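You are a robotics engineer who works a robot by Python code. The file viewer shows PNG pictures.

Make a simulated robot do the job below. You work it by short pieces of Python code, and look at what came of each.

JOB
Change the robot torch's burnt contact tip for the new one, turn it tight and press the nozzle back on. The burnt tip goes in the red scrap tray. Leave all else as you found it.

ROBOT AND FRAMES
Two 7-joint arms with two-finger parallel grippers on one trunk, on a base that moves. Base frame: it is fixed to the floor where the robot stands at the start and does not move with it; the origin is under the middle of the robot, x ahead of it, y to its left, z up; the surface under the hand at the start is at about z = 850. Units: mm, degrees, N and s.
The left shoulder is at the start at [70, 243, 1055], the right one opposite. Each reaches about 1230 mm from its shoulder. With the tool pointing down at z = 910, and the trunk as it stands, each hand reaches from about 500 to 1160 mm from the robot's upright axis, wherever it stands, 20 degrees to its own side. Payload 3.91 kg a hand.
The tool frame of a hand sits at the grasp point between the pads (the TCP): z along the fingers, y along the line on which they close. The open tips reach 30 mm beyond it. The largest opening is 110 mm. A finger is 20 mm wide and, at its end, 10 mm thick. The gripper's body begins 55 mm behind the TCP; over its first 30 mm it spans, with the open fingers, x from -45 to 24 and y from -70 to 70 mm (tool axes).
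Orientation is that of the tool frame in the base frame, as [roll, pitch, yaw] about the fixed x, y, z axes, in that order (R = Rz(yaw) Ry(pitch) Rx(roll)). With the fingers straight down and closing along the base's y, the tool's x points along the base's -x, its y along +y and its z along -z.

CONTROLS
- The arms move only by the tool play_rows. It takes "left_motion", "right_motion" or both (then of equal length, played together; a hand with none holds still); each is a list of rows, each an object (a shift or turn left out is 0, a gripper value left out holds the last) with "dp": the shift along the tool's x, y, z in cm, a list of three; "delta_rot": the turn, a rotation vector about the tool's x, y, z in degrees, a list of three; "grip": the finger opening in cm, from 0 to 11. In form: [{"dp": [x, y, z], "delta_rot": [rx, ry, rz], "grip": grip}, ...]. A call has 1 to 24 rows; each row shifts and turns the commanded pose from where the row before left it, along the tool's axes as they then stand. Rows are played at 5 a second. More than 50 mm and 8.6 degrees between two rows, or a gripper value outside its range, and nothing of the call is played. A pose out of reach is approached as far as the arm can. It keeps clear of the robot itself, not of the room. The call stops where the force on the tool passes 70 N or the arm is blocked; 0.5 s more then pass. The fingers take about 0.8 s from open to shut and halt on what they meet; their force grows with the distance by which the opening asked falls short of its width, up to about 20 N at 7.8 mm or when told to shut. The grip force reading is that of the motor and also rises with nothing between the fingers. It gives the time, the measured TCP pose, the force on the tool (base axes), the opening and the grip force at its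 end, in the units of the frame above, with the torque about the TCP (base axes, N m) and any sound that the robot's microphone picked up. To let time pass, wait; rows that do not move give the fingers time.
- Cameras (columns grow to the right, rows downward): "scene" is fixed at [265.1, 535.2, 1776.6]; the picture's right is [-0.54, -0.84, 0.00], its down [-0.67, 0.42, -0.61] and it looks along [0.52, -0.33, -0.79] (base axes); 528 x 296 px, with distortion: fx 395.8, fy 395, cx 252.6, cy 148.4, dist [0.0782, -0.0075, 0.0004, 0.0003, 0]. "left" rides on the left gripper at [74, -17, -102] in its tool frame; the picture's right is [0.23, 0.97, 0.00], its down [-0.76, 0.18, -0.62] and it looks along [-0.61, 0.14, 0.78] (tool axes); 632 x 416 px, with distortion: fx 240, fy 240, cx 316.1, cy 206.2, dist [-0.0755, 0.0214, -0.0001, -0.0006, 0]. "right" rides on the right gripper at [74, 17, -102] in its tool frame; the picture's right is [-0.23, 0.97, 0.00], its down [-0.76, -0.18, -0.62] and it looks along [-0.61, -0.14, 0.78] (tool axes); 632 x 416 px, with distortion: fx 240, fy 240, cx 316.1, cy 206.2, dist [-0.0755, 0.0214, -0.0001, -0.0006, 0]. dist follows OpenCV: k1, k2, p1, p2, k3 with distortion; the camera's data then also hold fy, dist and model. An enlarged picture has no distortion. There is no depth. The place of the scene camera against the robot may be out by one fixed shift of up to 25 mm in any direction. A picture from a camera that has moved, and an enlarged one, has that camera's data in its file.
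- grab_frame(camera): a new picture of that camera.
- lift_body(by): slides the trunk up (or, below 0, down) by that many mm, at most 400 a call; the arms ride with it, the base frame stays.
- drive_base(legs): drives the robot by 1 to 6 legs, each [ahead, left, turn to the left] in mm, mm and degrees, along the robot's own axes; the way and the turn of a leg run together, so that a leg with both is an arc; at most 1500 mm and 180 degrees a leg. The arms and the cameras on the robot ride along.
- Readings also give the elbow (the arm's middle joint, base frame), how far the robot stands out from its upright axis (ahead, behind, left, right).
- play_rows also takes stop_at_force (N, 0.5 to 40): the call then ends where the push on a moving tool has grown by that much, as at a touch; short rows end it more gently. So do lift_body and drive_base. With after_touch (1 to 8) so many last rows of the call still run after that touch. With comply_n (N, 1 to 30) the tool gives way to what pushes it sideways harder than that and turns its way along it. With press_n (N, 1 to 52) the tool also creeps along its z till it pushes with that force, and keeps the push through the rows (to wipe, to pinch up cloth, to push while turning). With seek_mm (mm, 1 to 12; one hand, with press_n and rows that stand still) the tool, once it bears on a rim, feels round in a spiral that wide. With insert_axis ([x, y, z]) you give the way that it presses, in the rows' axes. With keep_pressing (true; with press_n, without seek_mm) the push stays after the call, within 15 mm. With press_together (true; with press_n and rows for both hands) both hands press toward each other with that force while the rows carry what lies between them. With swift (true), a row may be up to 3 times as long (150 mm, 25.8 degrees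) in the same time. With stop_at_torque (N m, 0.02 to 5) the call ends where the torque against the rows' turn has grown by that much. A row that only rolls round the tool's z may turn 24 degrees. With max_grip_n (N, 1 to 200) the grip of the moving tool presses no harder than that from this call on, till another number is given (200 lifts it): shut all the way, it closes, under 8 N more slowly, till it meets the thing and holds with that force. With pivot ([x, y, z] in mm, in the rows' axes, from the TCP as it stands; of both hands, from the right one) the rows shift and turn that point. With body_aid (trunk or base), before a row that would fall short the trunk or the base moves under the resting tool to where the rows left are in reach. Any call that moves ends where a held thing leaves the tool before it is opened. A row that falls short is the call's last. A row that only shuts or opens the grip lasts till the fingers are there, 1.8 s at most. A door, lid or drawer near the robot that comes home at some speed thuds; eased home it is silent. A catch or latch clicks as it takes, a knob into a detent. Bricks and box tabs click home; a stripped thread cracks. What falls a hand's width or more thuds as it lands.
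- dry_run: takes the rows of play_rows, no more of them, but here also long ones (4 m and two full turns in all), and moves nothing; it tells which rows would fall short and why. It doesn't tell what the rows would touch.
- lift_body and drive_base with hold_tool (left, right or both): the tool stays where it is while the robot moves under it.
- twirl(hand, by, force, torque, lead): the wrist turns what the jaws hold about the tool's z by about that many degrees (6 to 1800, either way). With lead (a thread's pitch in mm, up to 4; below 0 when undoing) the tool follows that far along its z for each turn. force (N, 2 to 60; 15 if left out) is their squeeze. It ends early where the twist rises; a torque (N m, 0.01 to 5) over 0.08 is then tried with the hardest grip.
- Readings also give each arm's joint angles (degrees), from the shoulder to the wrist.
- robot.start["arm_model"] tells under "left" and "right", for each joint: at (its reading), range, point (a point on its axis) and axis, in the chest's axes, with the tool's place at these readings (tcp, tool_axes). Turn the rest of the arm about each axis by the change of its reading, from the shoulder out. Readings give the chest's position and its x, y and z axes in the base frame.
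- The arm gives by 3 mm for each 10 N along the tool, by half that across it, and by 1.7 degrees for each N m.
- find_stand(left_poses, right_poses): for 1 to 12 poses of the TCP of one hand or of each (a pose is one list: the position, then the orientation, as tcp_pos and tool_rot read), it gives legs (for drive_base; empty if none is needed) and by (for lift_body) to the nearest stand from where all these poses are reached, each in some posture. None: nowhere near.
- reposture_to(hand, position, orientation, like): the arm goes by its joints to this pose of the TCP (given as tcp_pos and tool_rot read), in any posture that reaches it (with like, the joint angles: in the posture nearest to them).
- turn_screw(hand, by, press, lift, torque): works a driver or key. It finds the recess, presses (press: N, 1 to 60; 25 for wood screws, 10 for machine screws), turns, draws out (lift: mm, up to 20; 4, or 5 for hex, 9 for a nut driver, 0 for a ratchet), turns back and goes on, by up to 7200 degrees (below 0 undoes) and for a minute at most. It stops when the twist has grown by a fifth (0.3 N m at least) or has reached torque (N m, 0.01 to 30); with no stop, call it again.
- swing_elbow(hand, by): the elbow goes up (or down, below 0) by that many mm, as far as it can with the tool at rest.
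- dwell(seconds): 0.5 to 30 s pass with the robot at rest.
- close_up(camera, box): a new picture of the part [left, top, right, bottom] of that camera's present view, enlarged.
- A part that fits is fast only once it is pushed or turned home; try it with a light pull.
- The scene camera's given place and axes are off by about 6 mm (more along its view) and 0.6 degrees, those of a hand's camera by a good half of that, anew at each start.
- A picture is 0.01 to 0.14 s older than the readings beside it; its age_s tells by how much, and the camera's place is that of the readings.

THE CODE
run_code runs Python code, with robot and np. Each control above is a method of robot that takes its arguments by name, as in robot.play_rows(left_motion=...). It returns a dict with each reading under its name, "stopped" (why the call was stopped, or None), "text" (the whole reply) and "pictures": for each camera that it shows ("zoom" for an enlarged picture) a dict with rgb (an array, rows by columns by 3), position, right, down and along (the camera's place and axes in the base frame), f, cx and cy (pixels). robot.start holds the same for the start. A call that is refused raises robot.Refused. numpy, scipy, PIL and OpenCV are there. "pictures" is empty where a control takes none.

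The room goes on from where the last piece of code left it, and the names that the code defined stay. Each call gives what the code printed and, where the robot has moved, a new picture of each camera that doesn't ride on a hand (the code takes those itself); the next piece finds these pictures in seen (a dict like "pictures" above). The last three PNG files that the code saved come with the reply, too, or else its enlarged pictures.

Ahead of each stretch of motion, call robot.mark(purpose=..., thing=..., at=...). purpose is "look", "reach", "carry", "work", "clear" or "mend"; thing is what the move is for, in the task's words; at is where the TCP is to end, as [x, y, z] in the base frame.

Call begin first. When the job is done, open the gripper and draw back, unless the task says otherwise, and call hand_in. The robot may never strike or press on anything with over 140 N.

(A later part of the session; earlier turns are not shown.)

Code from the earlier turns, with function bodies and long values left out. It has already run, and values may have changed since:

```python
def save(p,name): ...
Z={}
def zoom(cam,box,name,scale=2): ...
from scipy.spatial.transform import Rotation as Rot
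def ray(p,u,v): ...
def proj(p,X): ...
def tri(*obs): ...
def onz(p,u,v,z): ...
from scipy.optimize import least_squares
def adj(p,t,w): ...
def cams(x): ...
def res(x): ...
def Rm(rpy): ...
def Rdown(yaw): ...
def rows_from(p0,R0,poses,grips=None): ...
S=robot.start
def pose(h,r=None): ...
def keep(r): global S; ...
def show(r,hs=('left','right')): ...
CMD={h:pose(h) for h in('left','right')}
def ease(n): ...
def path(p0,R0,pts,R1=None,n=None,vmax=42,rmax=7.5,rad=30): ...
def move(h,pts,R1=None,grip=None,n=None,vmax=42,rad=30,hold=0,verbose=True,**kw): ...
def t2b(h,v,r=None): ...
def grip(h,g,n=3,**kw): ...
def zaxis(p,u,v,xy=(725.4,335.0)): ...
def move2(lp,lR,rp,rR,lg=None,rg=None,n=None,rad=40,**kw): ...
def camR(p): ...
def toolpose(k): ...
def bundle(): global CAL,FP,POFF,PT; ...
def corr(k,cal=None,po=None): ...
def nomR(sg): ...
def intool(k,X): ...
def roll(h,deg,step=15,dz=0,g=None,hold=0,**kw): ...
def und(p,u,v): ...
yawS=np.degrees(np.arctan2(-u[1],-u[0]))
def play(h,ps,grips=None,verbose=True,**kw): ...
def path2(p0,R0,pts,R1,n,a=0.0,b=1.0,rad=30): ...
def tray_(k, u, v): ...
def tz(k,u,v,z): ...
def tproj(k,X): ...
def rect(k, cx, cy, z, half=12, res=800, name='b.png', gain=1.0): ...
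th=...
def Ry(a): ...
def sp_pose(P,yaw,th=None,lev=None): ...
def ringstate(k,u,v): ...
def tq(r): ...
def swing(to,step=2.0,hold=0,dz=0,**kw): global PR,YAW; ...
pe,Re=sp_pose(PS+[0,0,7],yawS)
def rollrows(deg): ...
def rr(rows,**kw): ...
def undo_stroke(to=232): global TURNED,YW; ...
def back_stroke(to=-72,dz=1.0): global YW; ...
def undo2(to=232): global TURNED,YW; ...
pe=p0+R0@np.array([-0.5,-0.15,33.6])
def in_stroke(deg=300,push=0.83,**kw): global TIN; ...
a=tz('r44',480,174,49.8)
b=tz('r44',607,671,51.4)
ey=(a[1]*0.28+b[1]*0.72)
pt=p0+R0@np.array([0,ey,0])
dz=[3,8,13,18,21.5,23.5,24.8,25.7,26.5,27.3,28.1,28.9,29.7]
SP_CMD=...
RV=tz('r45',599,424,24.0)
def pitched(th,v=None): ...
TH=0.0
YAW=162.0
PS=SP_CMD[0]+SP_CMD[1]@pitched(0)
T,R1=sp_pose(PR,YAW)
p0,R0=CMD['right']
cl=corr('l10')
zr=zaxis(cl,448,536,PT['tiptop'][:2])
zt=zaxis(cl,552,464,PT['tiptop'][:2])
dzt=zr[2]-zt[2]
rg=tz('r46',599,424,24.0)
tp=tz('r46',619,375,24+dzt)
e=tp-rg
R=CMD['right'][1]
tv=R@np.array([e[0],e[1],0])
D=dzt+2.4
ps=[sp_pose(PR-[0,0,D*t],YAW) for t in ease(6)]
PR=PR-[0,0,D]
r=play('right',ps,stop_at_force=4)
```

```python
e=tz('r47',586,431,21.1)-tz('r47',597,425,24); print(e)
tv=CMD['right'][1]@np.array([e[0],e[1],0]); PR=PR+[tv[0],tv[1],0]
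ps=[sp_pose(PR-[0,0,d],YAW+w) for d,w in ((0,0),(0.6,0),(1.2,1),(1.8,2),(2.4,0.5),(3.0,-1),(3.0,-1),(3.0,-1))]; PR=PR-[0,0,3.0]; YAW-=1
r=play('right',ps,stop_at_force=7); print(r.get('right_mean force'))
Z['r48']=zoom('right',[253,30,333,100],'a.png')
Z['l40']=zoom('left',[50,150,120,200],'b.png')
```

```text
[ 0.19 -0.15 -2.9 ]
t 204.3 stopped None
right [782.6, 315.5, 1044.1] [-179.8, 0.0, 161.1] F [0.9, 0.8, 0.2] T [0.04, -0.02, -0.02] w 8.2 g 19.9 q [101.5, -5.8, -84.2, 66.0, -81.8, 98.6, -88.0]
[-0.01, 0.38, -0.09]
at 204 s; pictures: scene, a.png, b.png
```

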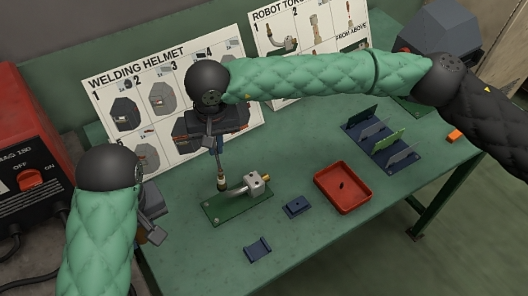

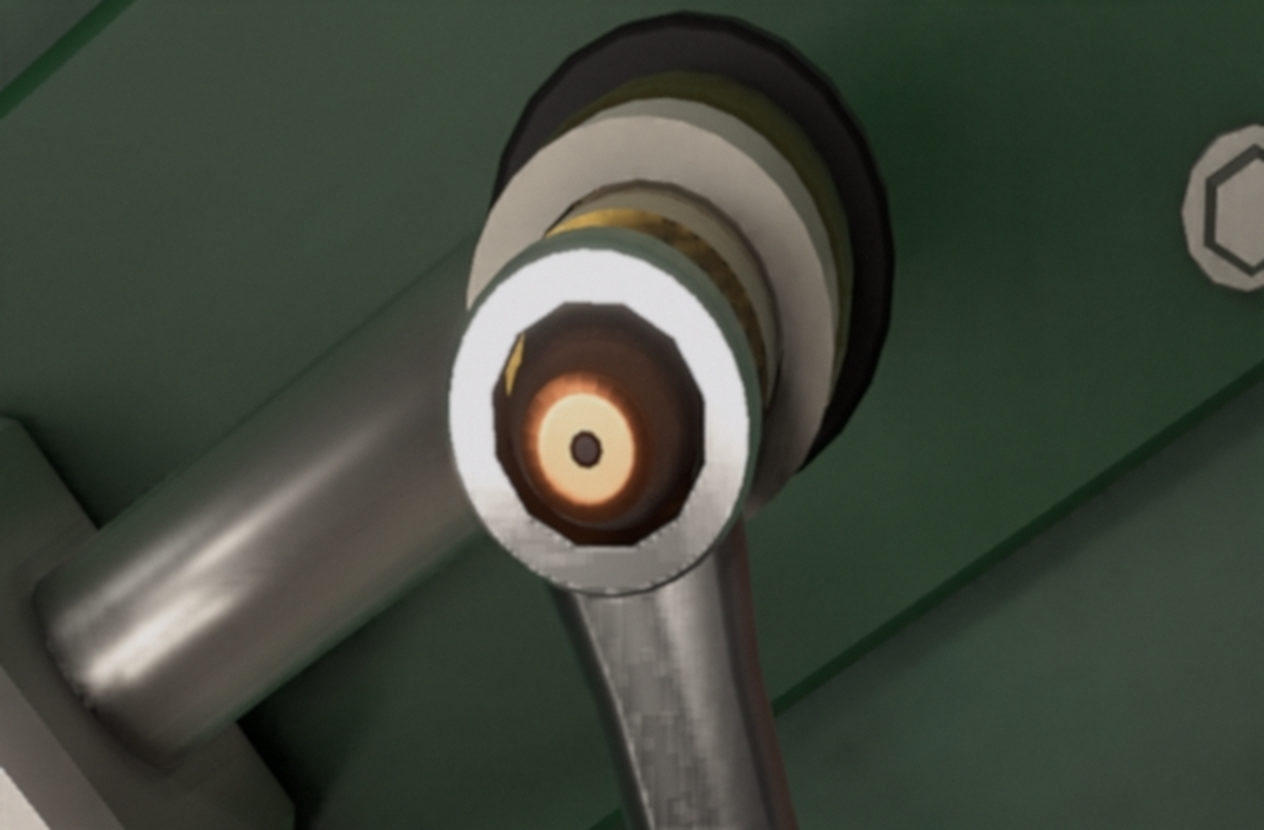

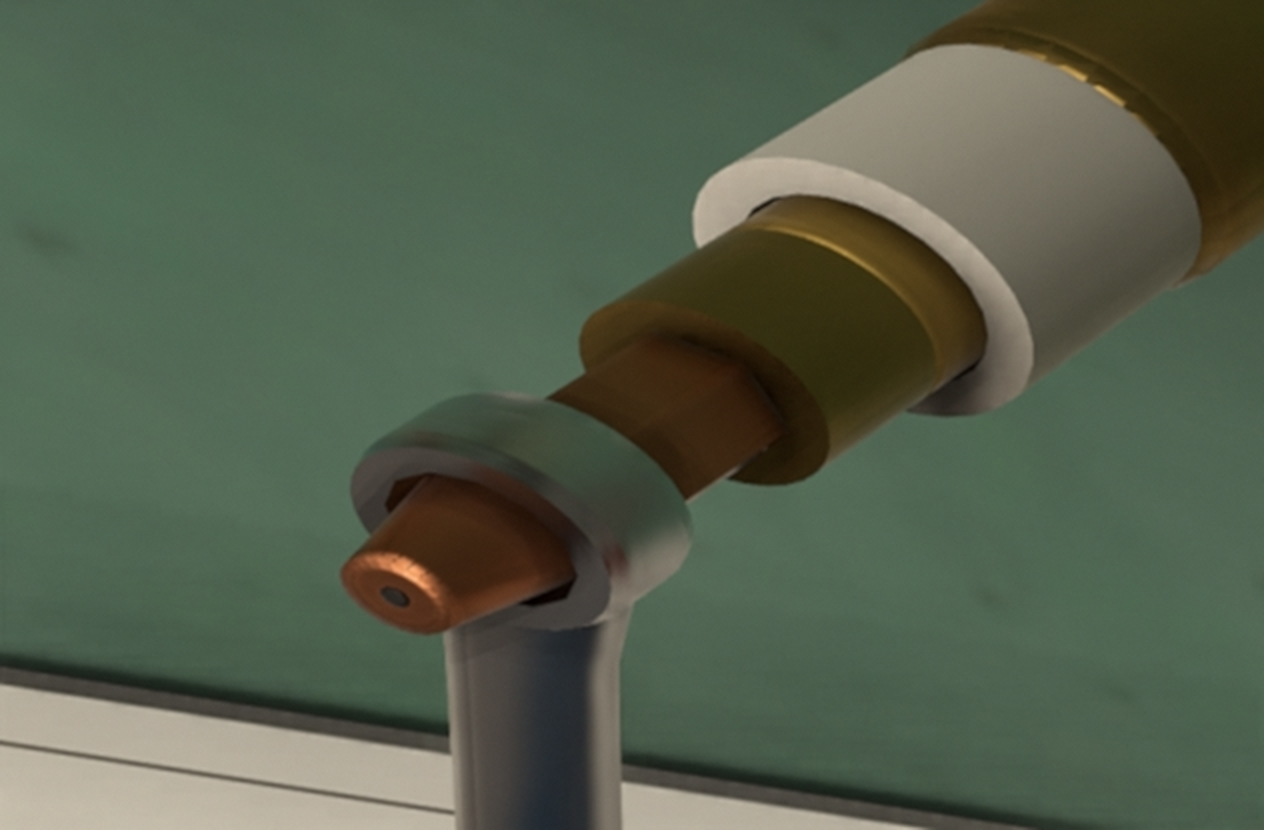

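```python
ps=[sp_pose(PR-[0,0,d],YAW) for d in (0.8,2.2,3.8,5.3,6.4)]; PR=PR-[0,0,6.4]
r=play('right',ps,stop_at_force=6)
robot.mark(purpose='work',thing='new contact tip',at=list(sp_pose(PR,120)[0]))
if r['stopped'] is None:
    r=swing(141,step=3,hold=2,stop_at_force=8)
Z['r49']=zoom('right',[253,30,333,100],'a.png')
Z['l41']=zoom('left',[50,150,120,200],'b.png')
```

```text
t 205.6 stopped None
right [782.8, 315.8, 1037.7] [-179.7, -0.1, 160.9] F [-0.3, 1.9, 1.1] T [0.04, 0.05, -0.05] w 8.2 g 20.3 q [101.1, -5.6, -84.3, 66.3, -81.9, 98.2, -87.8]
t 207.6 stopped None
right [773.0, 297.9, 1038.8] [180.0, 0.3, 140.9] F [3.3, 3.6, 1.0] T [0.05, -0.1, 0.07] w 8.3 g 20.3 q [101.6, -3.1, -84.9, 70.6, -81.3, 97.5, -66.1]
yaw 141 torque on axis (array([2.66, 3.46, 1.11]), np.float64(0.3304381806750146)) []
at 208 s; pictures: scene, a.png, b.png
```

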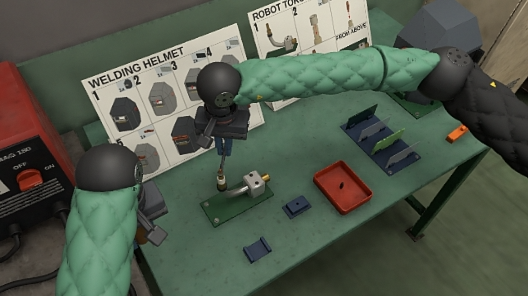

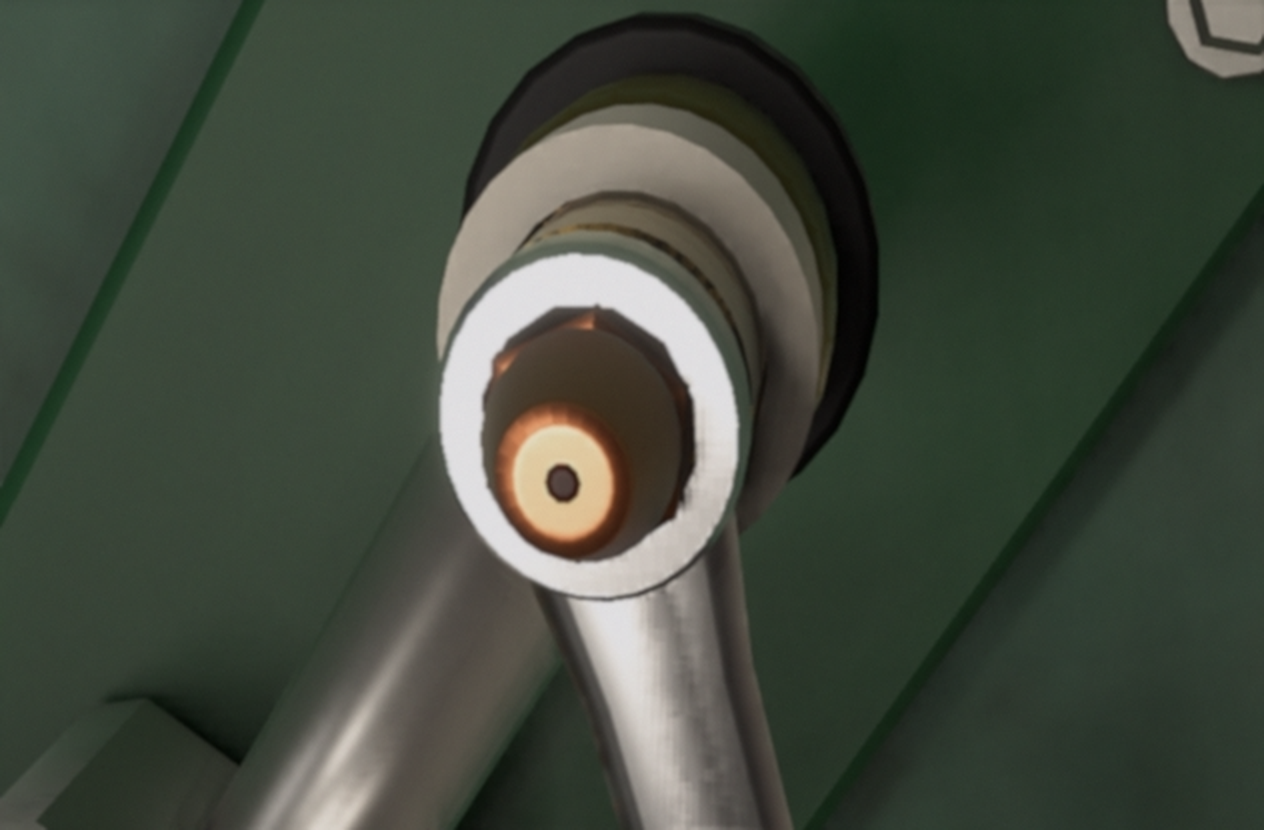

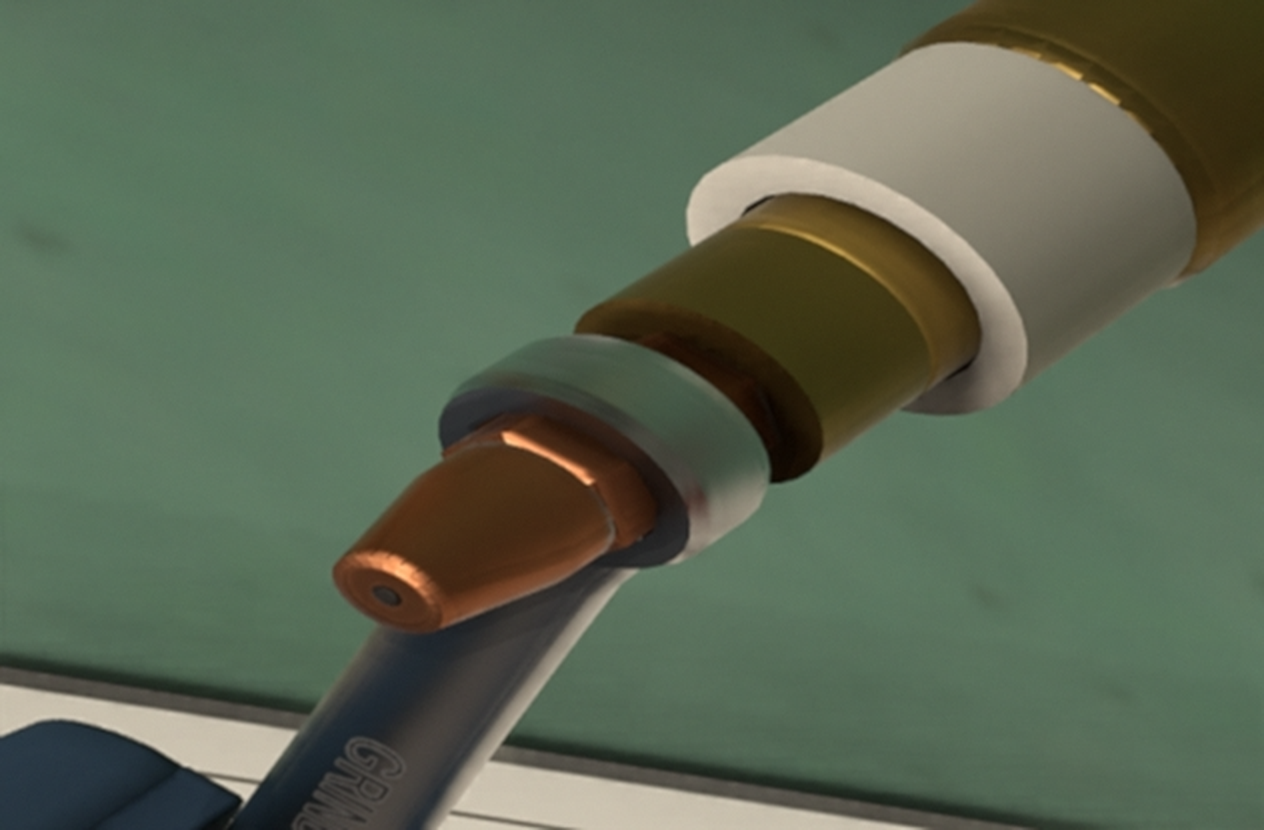

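```python
for i in range(3):
    r=swing(YAW-6,step=2,hold=2,stop_at_force=7)
    if r['stopped'] or tq(r)[1]>0.6: break
Z['r50']=zoom('right',[253,30,333,100],'a.png')
Z['l42']=zoom('left',[50,150,120,200],'b.png')
```

```text
t 208.8 stopped None
right [769.2, 294.1, 1038.2] [180.0, 0.2, 134.9] F [3.9, 3.2, 0.7] T [0.08, -0.16, 0.1] w 8.3 g 20.2 q [101.7, -2.5, -85.0, 71.7, -80.8, 97.5, -59.7]
yaw 135 torque on axis (array([3.69, 3.29, 0.72]), np.float64(0.3946179393081195)) []
t 210.2 stopped stopped in row 4 (right hand): the force on the tool changed by as much as was asked; the commanded pose now lies on the row's line, as far along as the tool got
right [766.4, 290.4, 1039.1] [179.2, 0.1, 131.0] F [4.8, 4.3, 0.2] T [0.08, -0.18, 0.35] w 8.1 g 20.2 q [101.7, -1.8, -85.0, 73.0, -81.0, 96.6, -55.0]
yaw 131.0 torque on axis (array([4.8, 4.3, 0.2]), np.float64(0.7346441775838571)) []
at 210 s; pictures: scene, a.png, b.png
```

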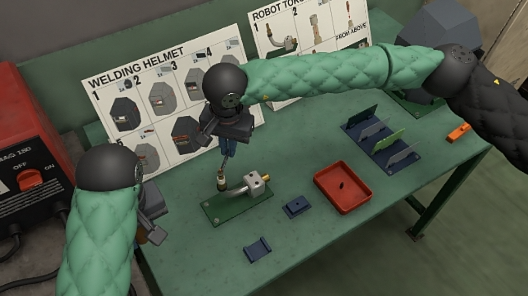

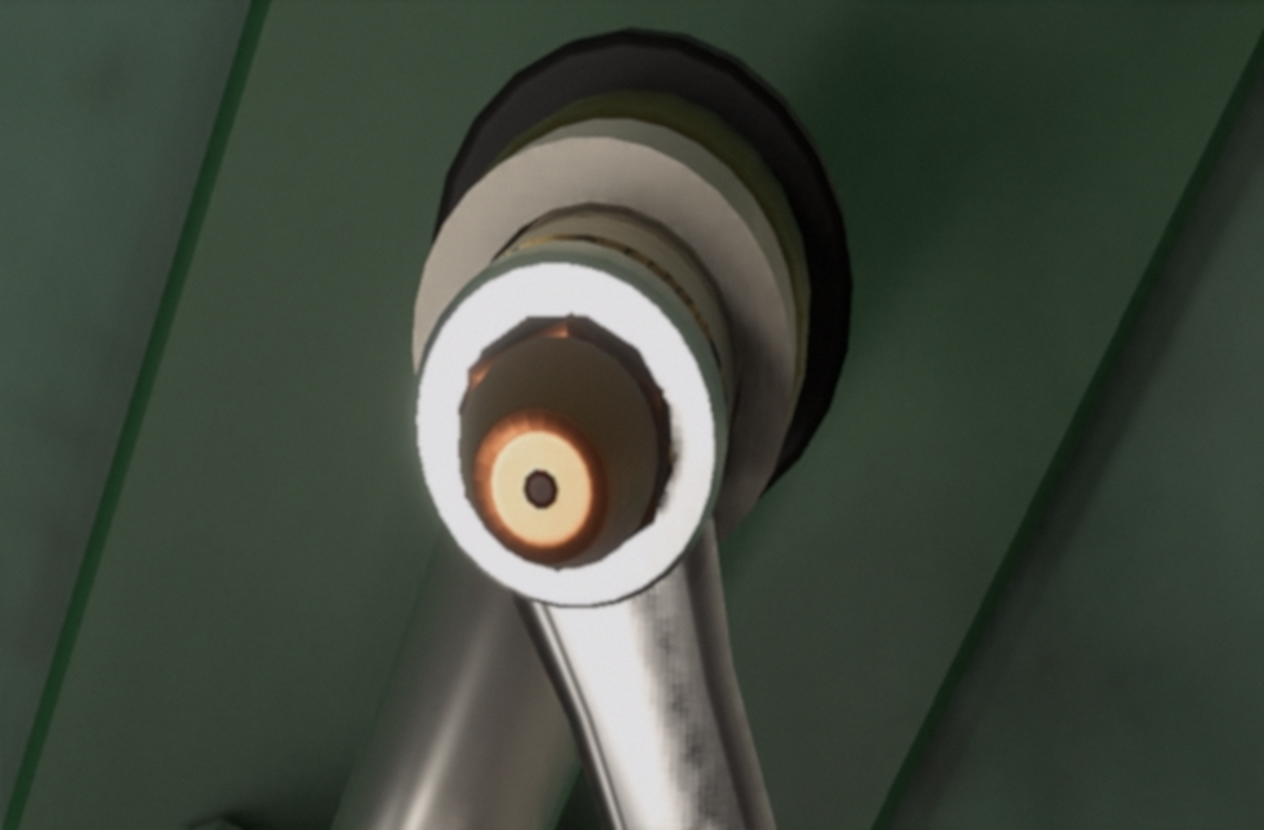

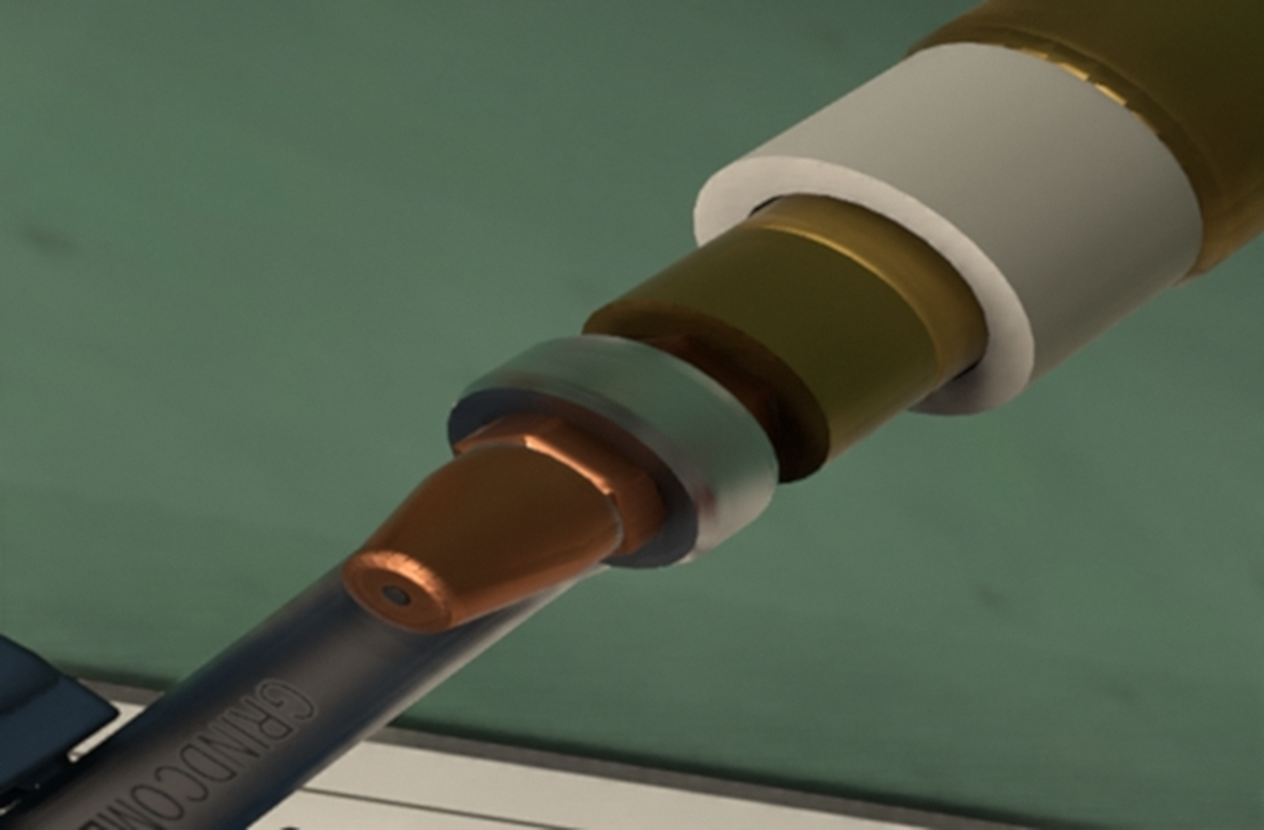

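```python
print([l for l in S['text'].split('\n') if not l.startswith(('left','right','chest','robot','stands','trunk'))])
r=swing(137,step=3,hold=2)
Z['r51']=zoom('right',[253,30,333,100],'a.png')
```

```text
['clock: 210.2', "stopped in row 4 (right hand): the force on the tool changed by as much as was asked; the commanded pose now lies on the row's line, as far along as the tool got"]
t 211.0 stopped None
right [770.0, 295.2, 1040.0] [179.7, 0.3, 136.4] F [0.1, 0.0, 0.2] T [-0.03, 0.0, -0.03] w 8.1 g 20.5 q [101.6, -2.5, -84.9, 71.7, -81.1, 97.2, -61.1]
yaw 137 torque on axis (array([ 0.38,  0.31, -0.28]), np.float64(-0.0009973068744477814)) []
at 211 s; pictures: scene, a.png
```

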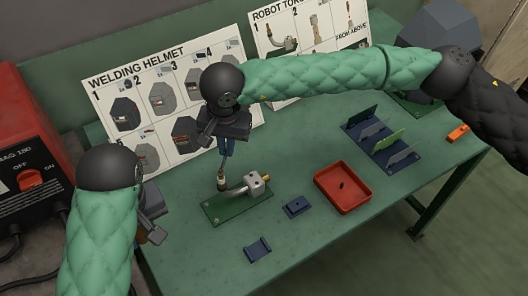

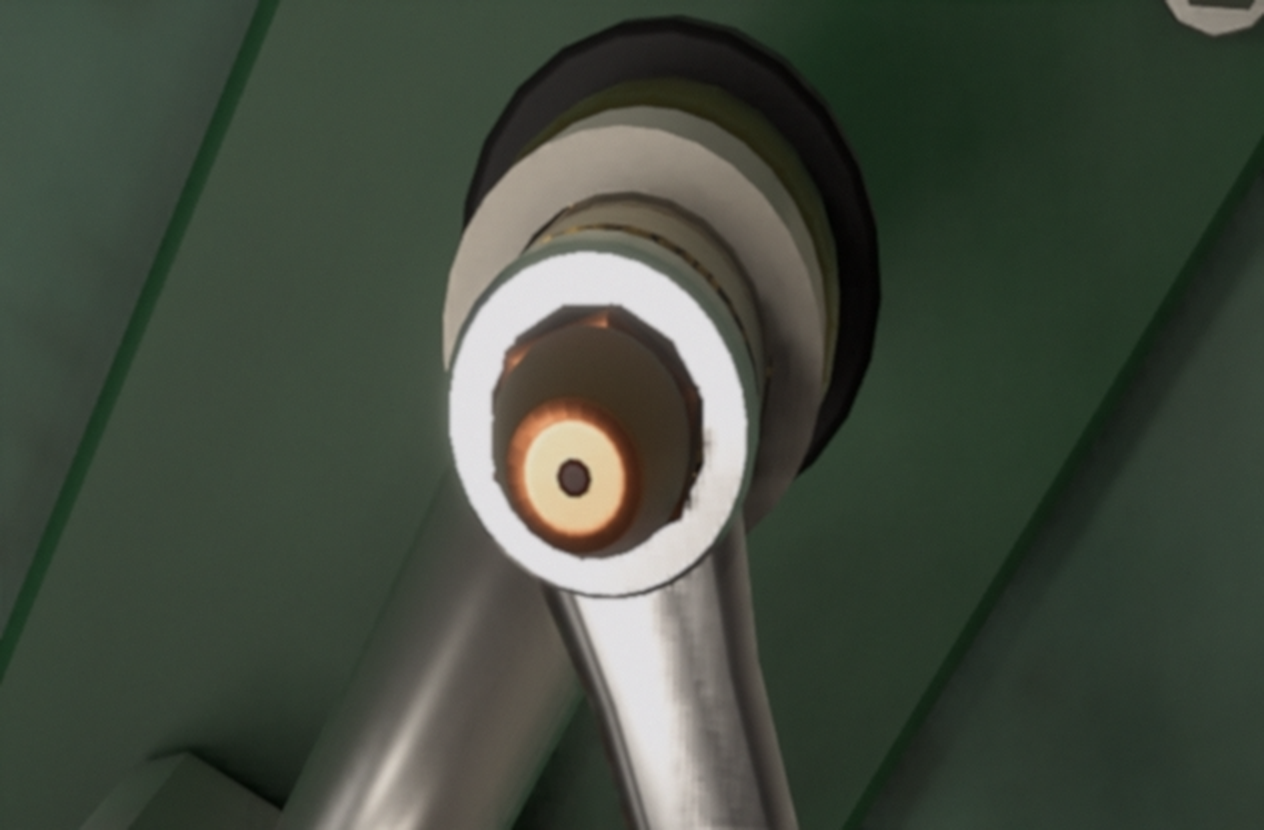

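```python
robot.mark(purpose='carry',thing='ring spanner',at=list(SP_CMD[0]))
ps=[sp_pose(PR+[0,0,d],YAW) for d in (1,3,6,10,15,20,25,30)]
r=play('right',ps,stop_at_force=6)
Z['r52']=zoom('right',[253,30,333,100],'a.png')
Z['l43']=zoom('left',[50,150,120,200],'b.png')
assert r['stopped'] is None
th=least_squares(lambda x: tproj('r51',pitched(x[0])+[0,x[1],0])-[598,425],[0,0]).x; print(th)
PS0=np.array([847.6,234.6,PS[2]])
pe,Re=sp_pose(PS0+[0,0,6],yawS)
p0,R0=CMD['right']
ps=path2(p0,R0,[[p0[0]+25,p0[1]-35,1076],[pe[0]-14,pe[1]+16,1045],[pe[0],pe[1],960],pe],Re,17,a=0.0,b=0.75,rad=45)
print(np.array([np.r_[p,p+R@pitched(TH)] for p,R in ps]))
r=play('right',ps)
ps=[sp_pose(PS0+[0,0,d],yawS) for d in (4.2,2.6,1.5,0.7,0,-0.7,-1.4,-2.1)]
r=play('right',ps,stop_at_force=2.5)
Z['r53']=zoom('right',[230,20,430,220],'c.png')
```

```text
t 212.5 stopped stopped in row 5 (right hand): the force on the tool changed by as much as was asked; the commanded pose now lies on the row's line, as far along as the tool got
right [768.9, 294.8, 1043.5] [179.6, 0.2, 136.5] F [-1.3, 0.4, -1.2] T [0.05, 0.06, 0.06] w 8.2 g 19.7 q [101.8, -2.6, -84.7, 71.5, -80.9, 97.3, -61.4]
Traceback (most recent call last):
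  File "code72", line 7, in <module>
    assert r['stopped'] is None
           ^^^^^^^^^^^^^^^^^^^^
AssertionError
at 213 s; pictures: scene, a.png, b.png
```

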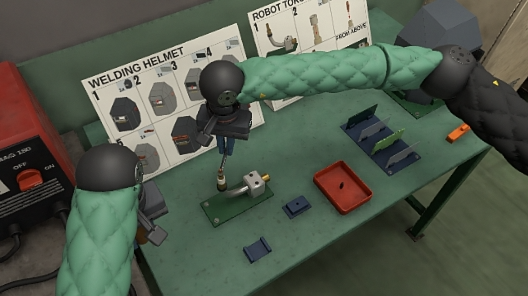

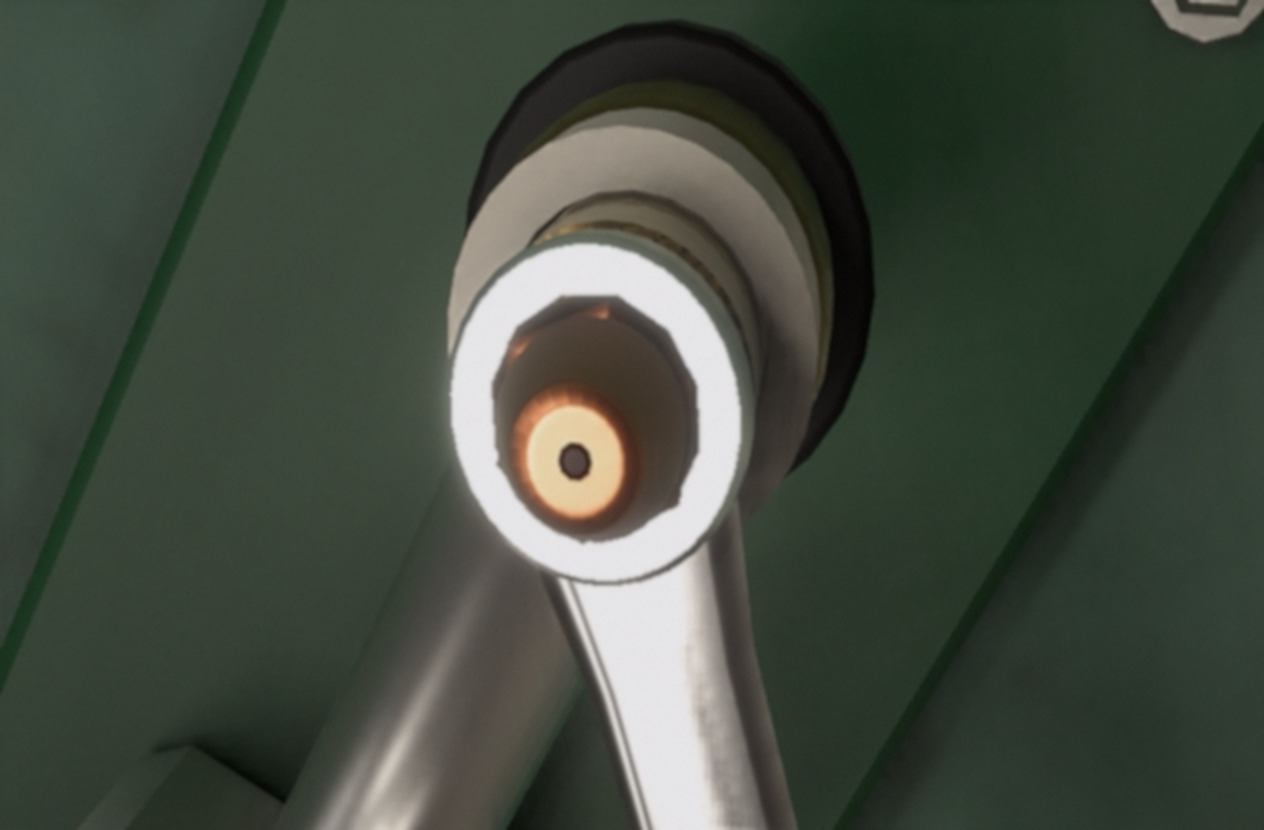

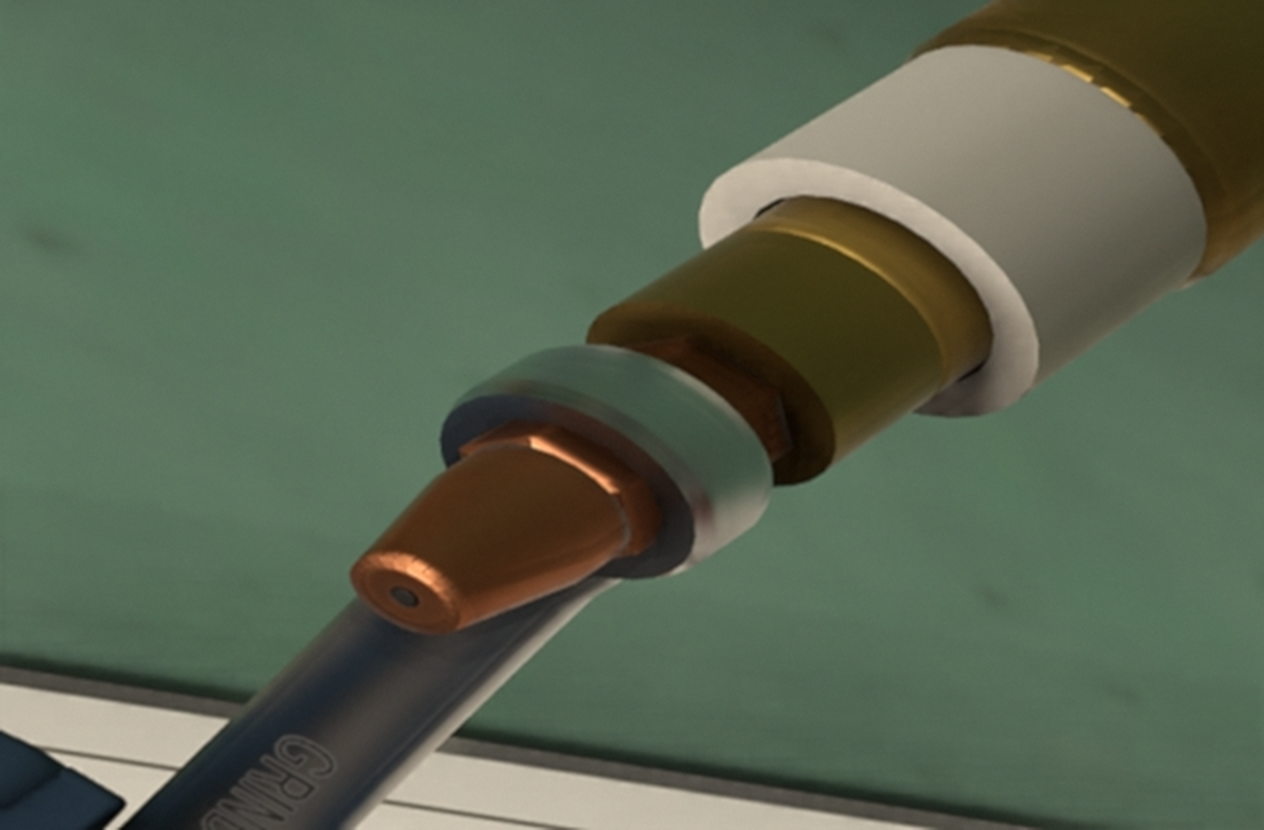

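```python
for k,top,vs,zt in (('r49',(562,482),((596,312),(497,368)),12.3),('r50',(540,488),((568,322),(472,378)),12.3),('r51',(574,478),((607,311),(508,360)),12.6),('r52',(575,461),((607,304),(511,350)),16.5)):
    c=tz(k,*top,zt)
    print(k,c,[ (round(np.degrees(np.arctan2(*(tz(k,*v,zt+10)-c)[1::-1])),1),round(np.linalg.norm((tz(k,*v,zt+10)-c)[:2]),2)) for v in vs])
print(least_squares(lambda x: tproj('r52',pitched(x[0])+[0,x[1],0])-[596,413],[0,0]).x)
print(least_squares(lambda x: tproj('r51',pitched(x[0])+[0,x[1],0])-[598,425],[0,0]).x)
for z in (24,26,27,28,29): print(z,np.linalg.norm(tz('r52',451,400,z)-tz('r52',741,426,z)),tz('r52',596,413,z))
print(PR,CMD['right'][0],sp_pose(PR,YAW)[0])
```

```text
r49 [59.36 -0.57 12.3 ] [(np.float64(22.6), np.float64(4.65)), (np.float64(-39.2), np.float64(4.33))]
r50 [59.34 -1.46 12.3 ] [(np.float64(19.1), np.float64(4.47)), (np.float64(-42.2), np.float64(4.39))]
r51 [59.33 -0.12 12.6 ] [(np.float64(22.5), np.float64(4.56)), (np.float64(-37.6), np.float64(4.43))]
r52 [59.45 -0.42 16.5 ] [(np.float64(22.6), np.float64(4.4)), (np.float64(-38.6), np.float64(4.36))]
[-3.01 -0.37]
[ 0.13 -0.02]
24 12.114213068127826 [60.1  -0.02 24.  ]
26 12.303643933363622 [59.91 -0.26 26.  ]
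27 12.398359365981525 [59.81 -0.38 27.  ]
28 12.49307479859942 [59.71 -0.5  28.  ]
29 12.587790231217319 [59.61 -0.62 29.  ]
[ 726.94  335.46 1013.75] [ 768.9  294.8 1043.5] [ 770.61  294.76 1037.75]
at 213 s; pictures: none, as the robot has not moved
```

```python
robot.mark(purpose='mend',thing='ring spanner',at=[775,300,1066])
CMD['right']=sp_pose(PR+[0,0,4.5],YAW,0,0)
TH=-3.4
PR=CMD['right'][0]+CMD['right'][1]@pitched(TH)+[-0.2,0,0]; print(PR)
ps=[sp_pose(PR,YAW+7*t,TH,TH*min(1,1.3*t)) for t in (0.25,0.55,0.85,1.0)]; YAW+=7
ps+=[sp_pose(PR+[0,0,d],YAW+w) for d,w in ((0.6,0),(1.5,-1),(2.6,-1),(3.8,0),(5,1),(6.2,1),(7.4,0),(8.6,0))]
r=play('right',ps,stop_at_force=5)
Z['r54']=zoom('right',[253,30,333,100],'a.png')
Z['l44']=zoom('left',[50,150,120,200],'b.png')
```

```text
[ 726.67  335.53 1014.71]
t 215.2 stopped None
right [775.4, 299.2, 1047.5] [179.5, -3.2, 143.6] F [0.4, -0.6, -1.3] T [-0.06, -0.04, -0.01] w 8.1 g 20.2 q [100.9, -3.1, -83.1, 69.2, -79.6, 97.5, -69.6]
at 215 s; pictures: scene, a.png, b.png
```

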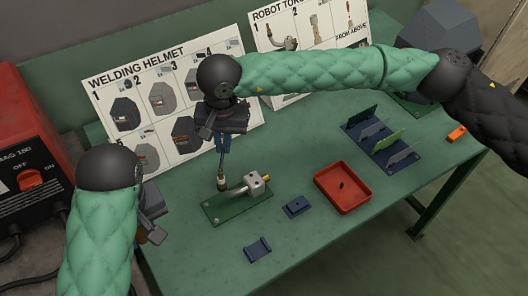

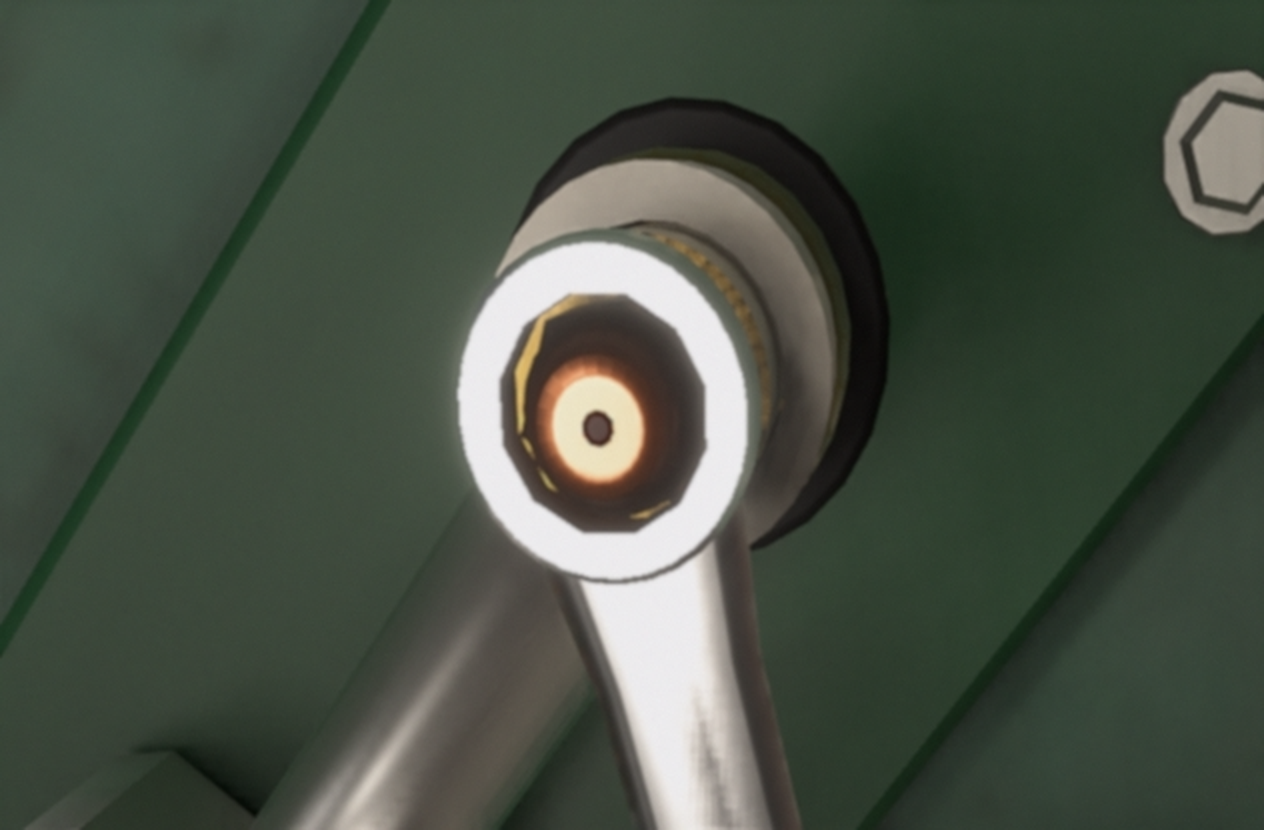

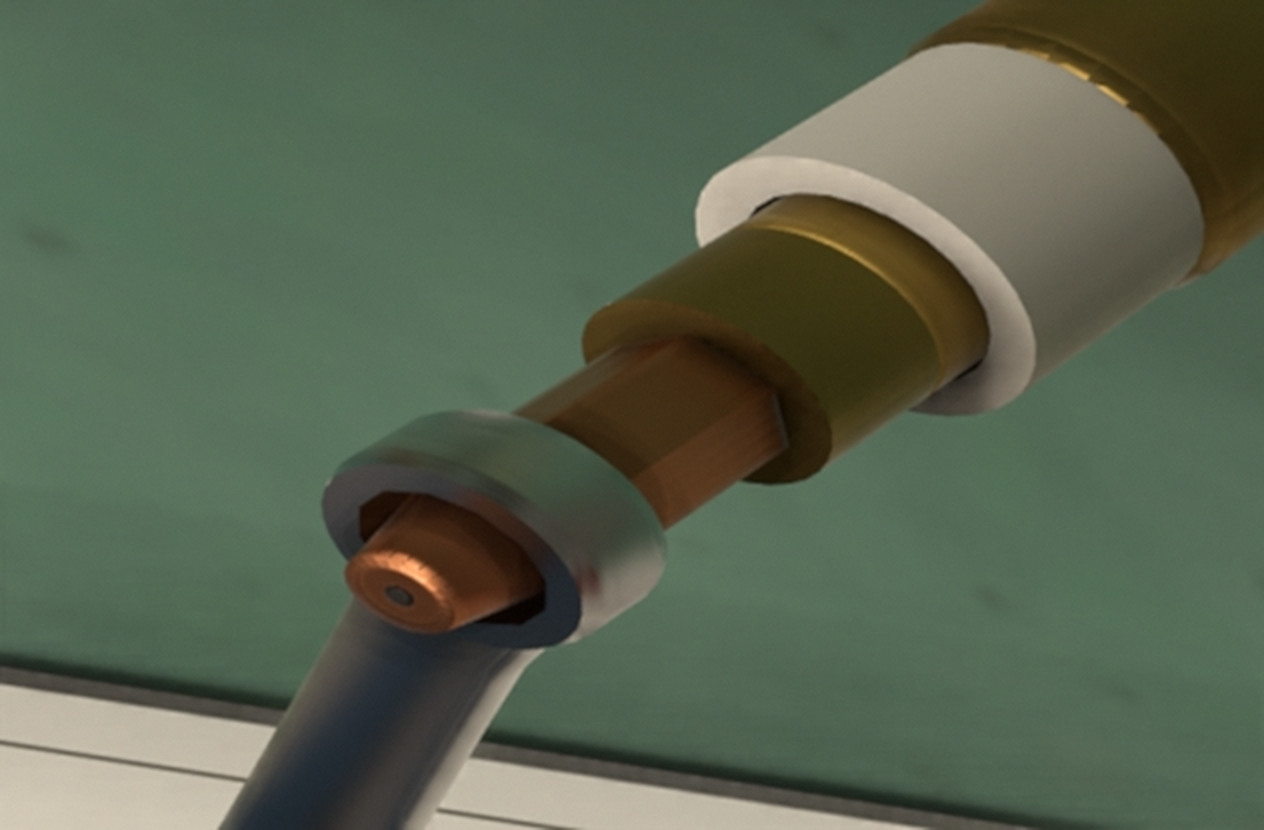

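```python
robot.mark(purpose='carry',thing='ring spanner',at=list(SP_CMD[0]))
PR=PR+[0,0,8.6]
r=play('right',[sp_pose(PR+[0,0,d],YAW) for d in (1.5,4,8,13,18)],stop_at_force=5)
assert r['stopped'] is None
PS0=np.array([848.2,234.6,PS[2]])
pe,Re=sp_pose(PS0+[0,0,7],yawS)
p0,R0=CMD['right']
ps=path2(p0,R0,[[p0[0]+15,p0[1]-22,1080],[pe[0]-14,pe[1]+16,1045],[pe[0],pe[1],960],pe],Re,17,a=0.0,b=0.75,rad=45)
print(np.array([np.r_[p,p+R@pitched(TH)] for p,R in ps]))
r=play('right',ps)
ps=[sp_pose(PS0+[0,0,d],yawS) for d in (5,3.2,2,1.2,0.5,-0.2,-0.9,-1.6,-2.3)]
r=play('right',ps,stop_at_force=2.5)
Z['r55']=zoom('right',[230,20,430,220],'a.png')
Z['l45']=zoom('left',[50,150,120,200],'b.png')
```

```text
t 216.6 stopped None
right [775.7, 298.5, 1065.7] [179.5, -3.3, 143.6] F [-0.2, -0.9, -0.6] T [0.04, 0.03, -0.03] w 8.1 g 20.6 q [101.9, -3.2, -82.4, 68.4, -78.9, 98.5, -70.0]
[[ 779.3   295.05 1068.04  731.08  332.94 1044.09]
 [ 784.3   287.46 1071.24  738.02  327.7  1047.29]
 [ 791.23  276.54 1072.97  747.46  319.5  1049.02]
 [ 799.65  262.79 1071.85  758.97  308.68 1047.9 ]
 [ 809.06  246.97 1067.65  772.    295.82 1043.69]
 [ 819.14  229.68 1060.91  786.12  281.36 1036.96]
 [ 829.68  211.79 1051.77  800.97  265.98 1027.82]
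 [ 839.29  196.18 1036.85  814.98  252.48 1012.9 ]
 [ 846.44  185.54 1016.59  826.4   243.5   992.63]
 [ 850.7   180.29  993.86  834.61  239.47  969.91]
 [ 853.5   177.09  971.52  840.86  237.1   947.57]
 [ 855.23  175.12  950.58  845.41  235.65  926.63]
 [ 856.11  174.1   931.73  847.95  234.88  907.77]
 [ 856.35  173.83  915.54  848.2   234.6   891.59]
 [ 856.36  173.82  902.46  848.2   234.6   878.51]
 [ 856.36  173.82  892.81  848.2   234.6   868.85]
 [ 856.36  173.82  886.75  848.2   234.6   862.8 ]]
t 220.3 stopped None
right [856.8, 174.1, 886.7] [179.6, -3.5, 97.4] F [0.2, 0.2, -0.3] T [0.02, 0.02, 0.0] w 8.1 g 20.1 q [92.7, 8.4, -90.1, 74.4, -86.4, 87.2, -31.3]
t 222.7 stopped stopped in row 9 (right hand): the force on the tool changed by as much as was asked; the commanded pose now lies on the row's line, as far along as the tool got
right [855.3, 172.7, 880.7] [179.6, -3.5, 97.4] F [-0.6, 0.4, -0.3] T [0.01, 0.03, -0.02] w 8.2 g 20.1 q [92.3, 8.4, -90.3, 74.6, -86.6, 86.9, -31.3]
at 223 s; pictures: scene, a.png, b.png
```

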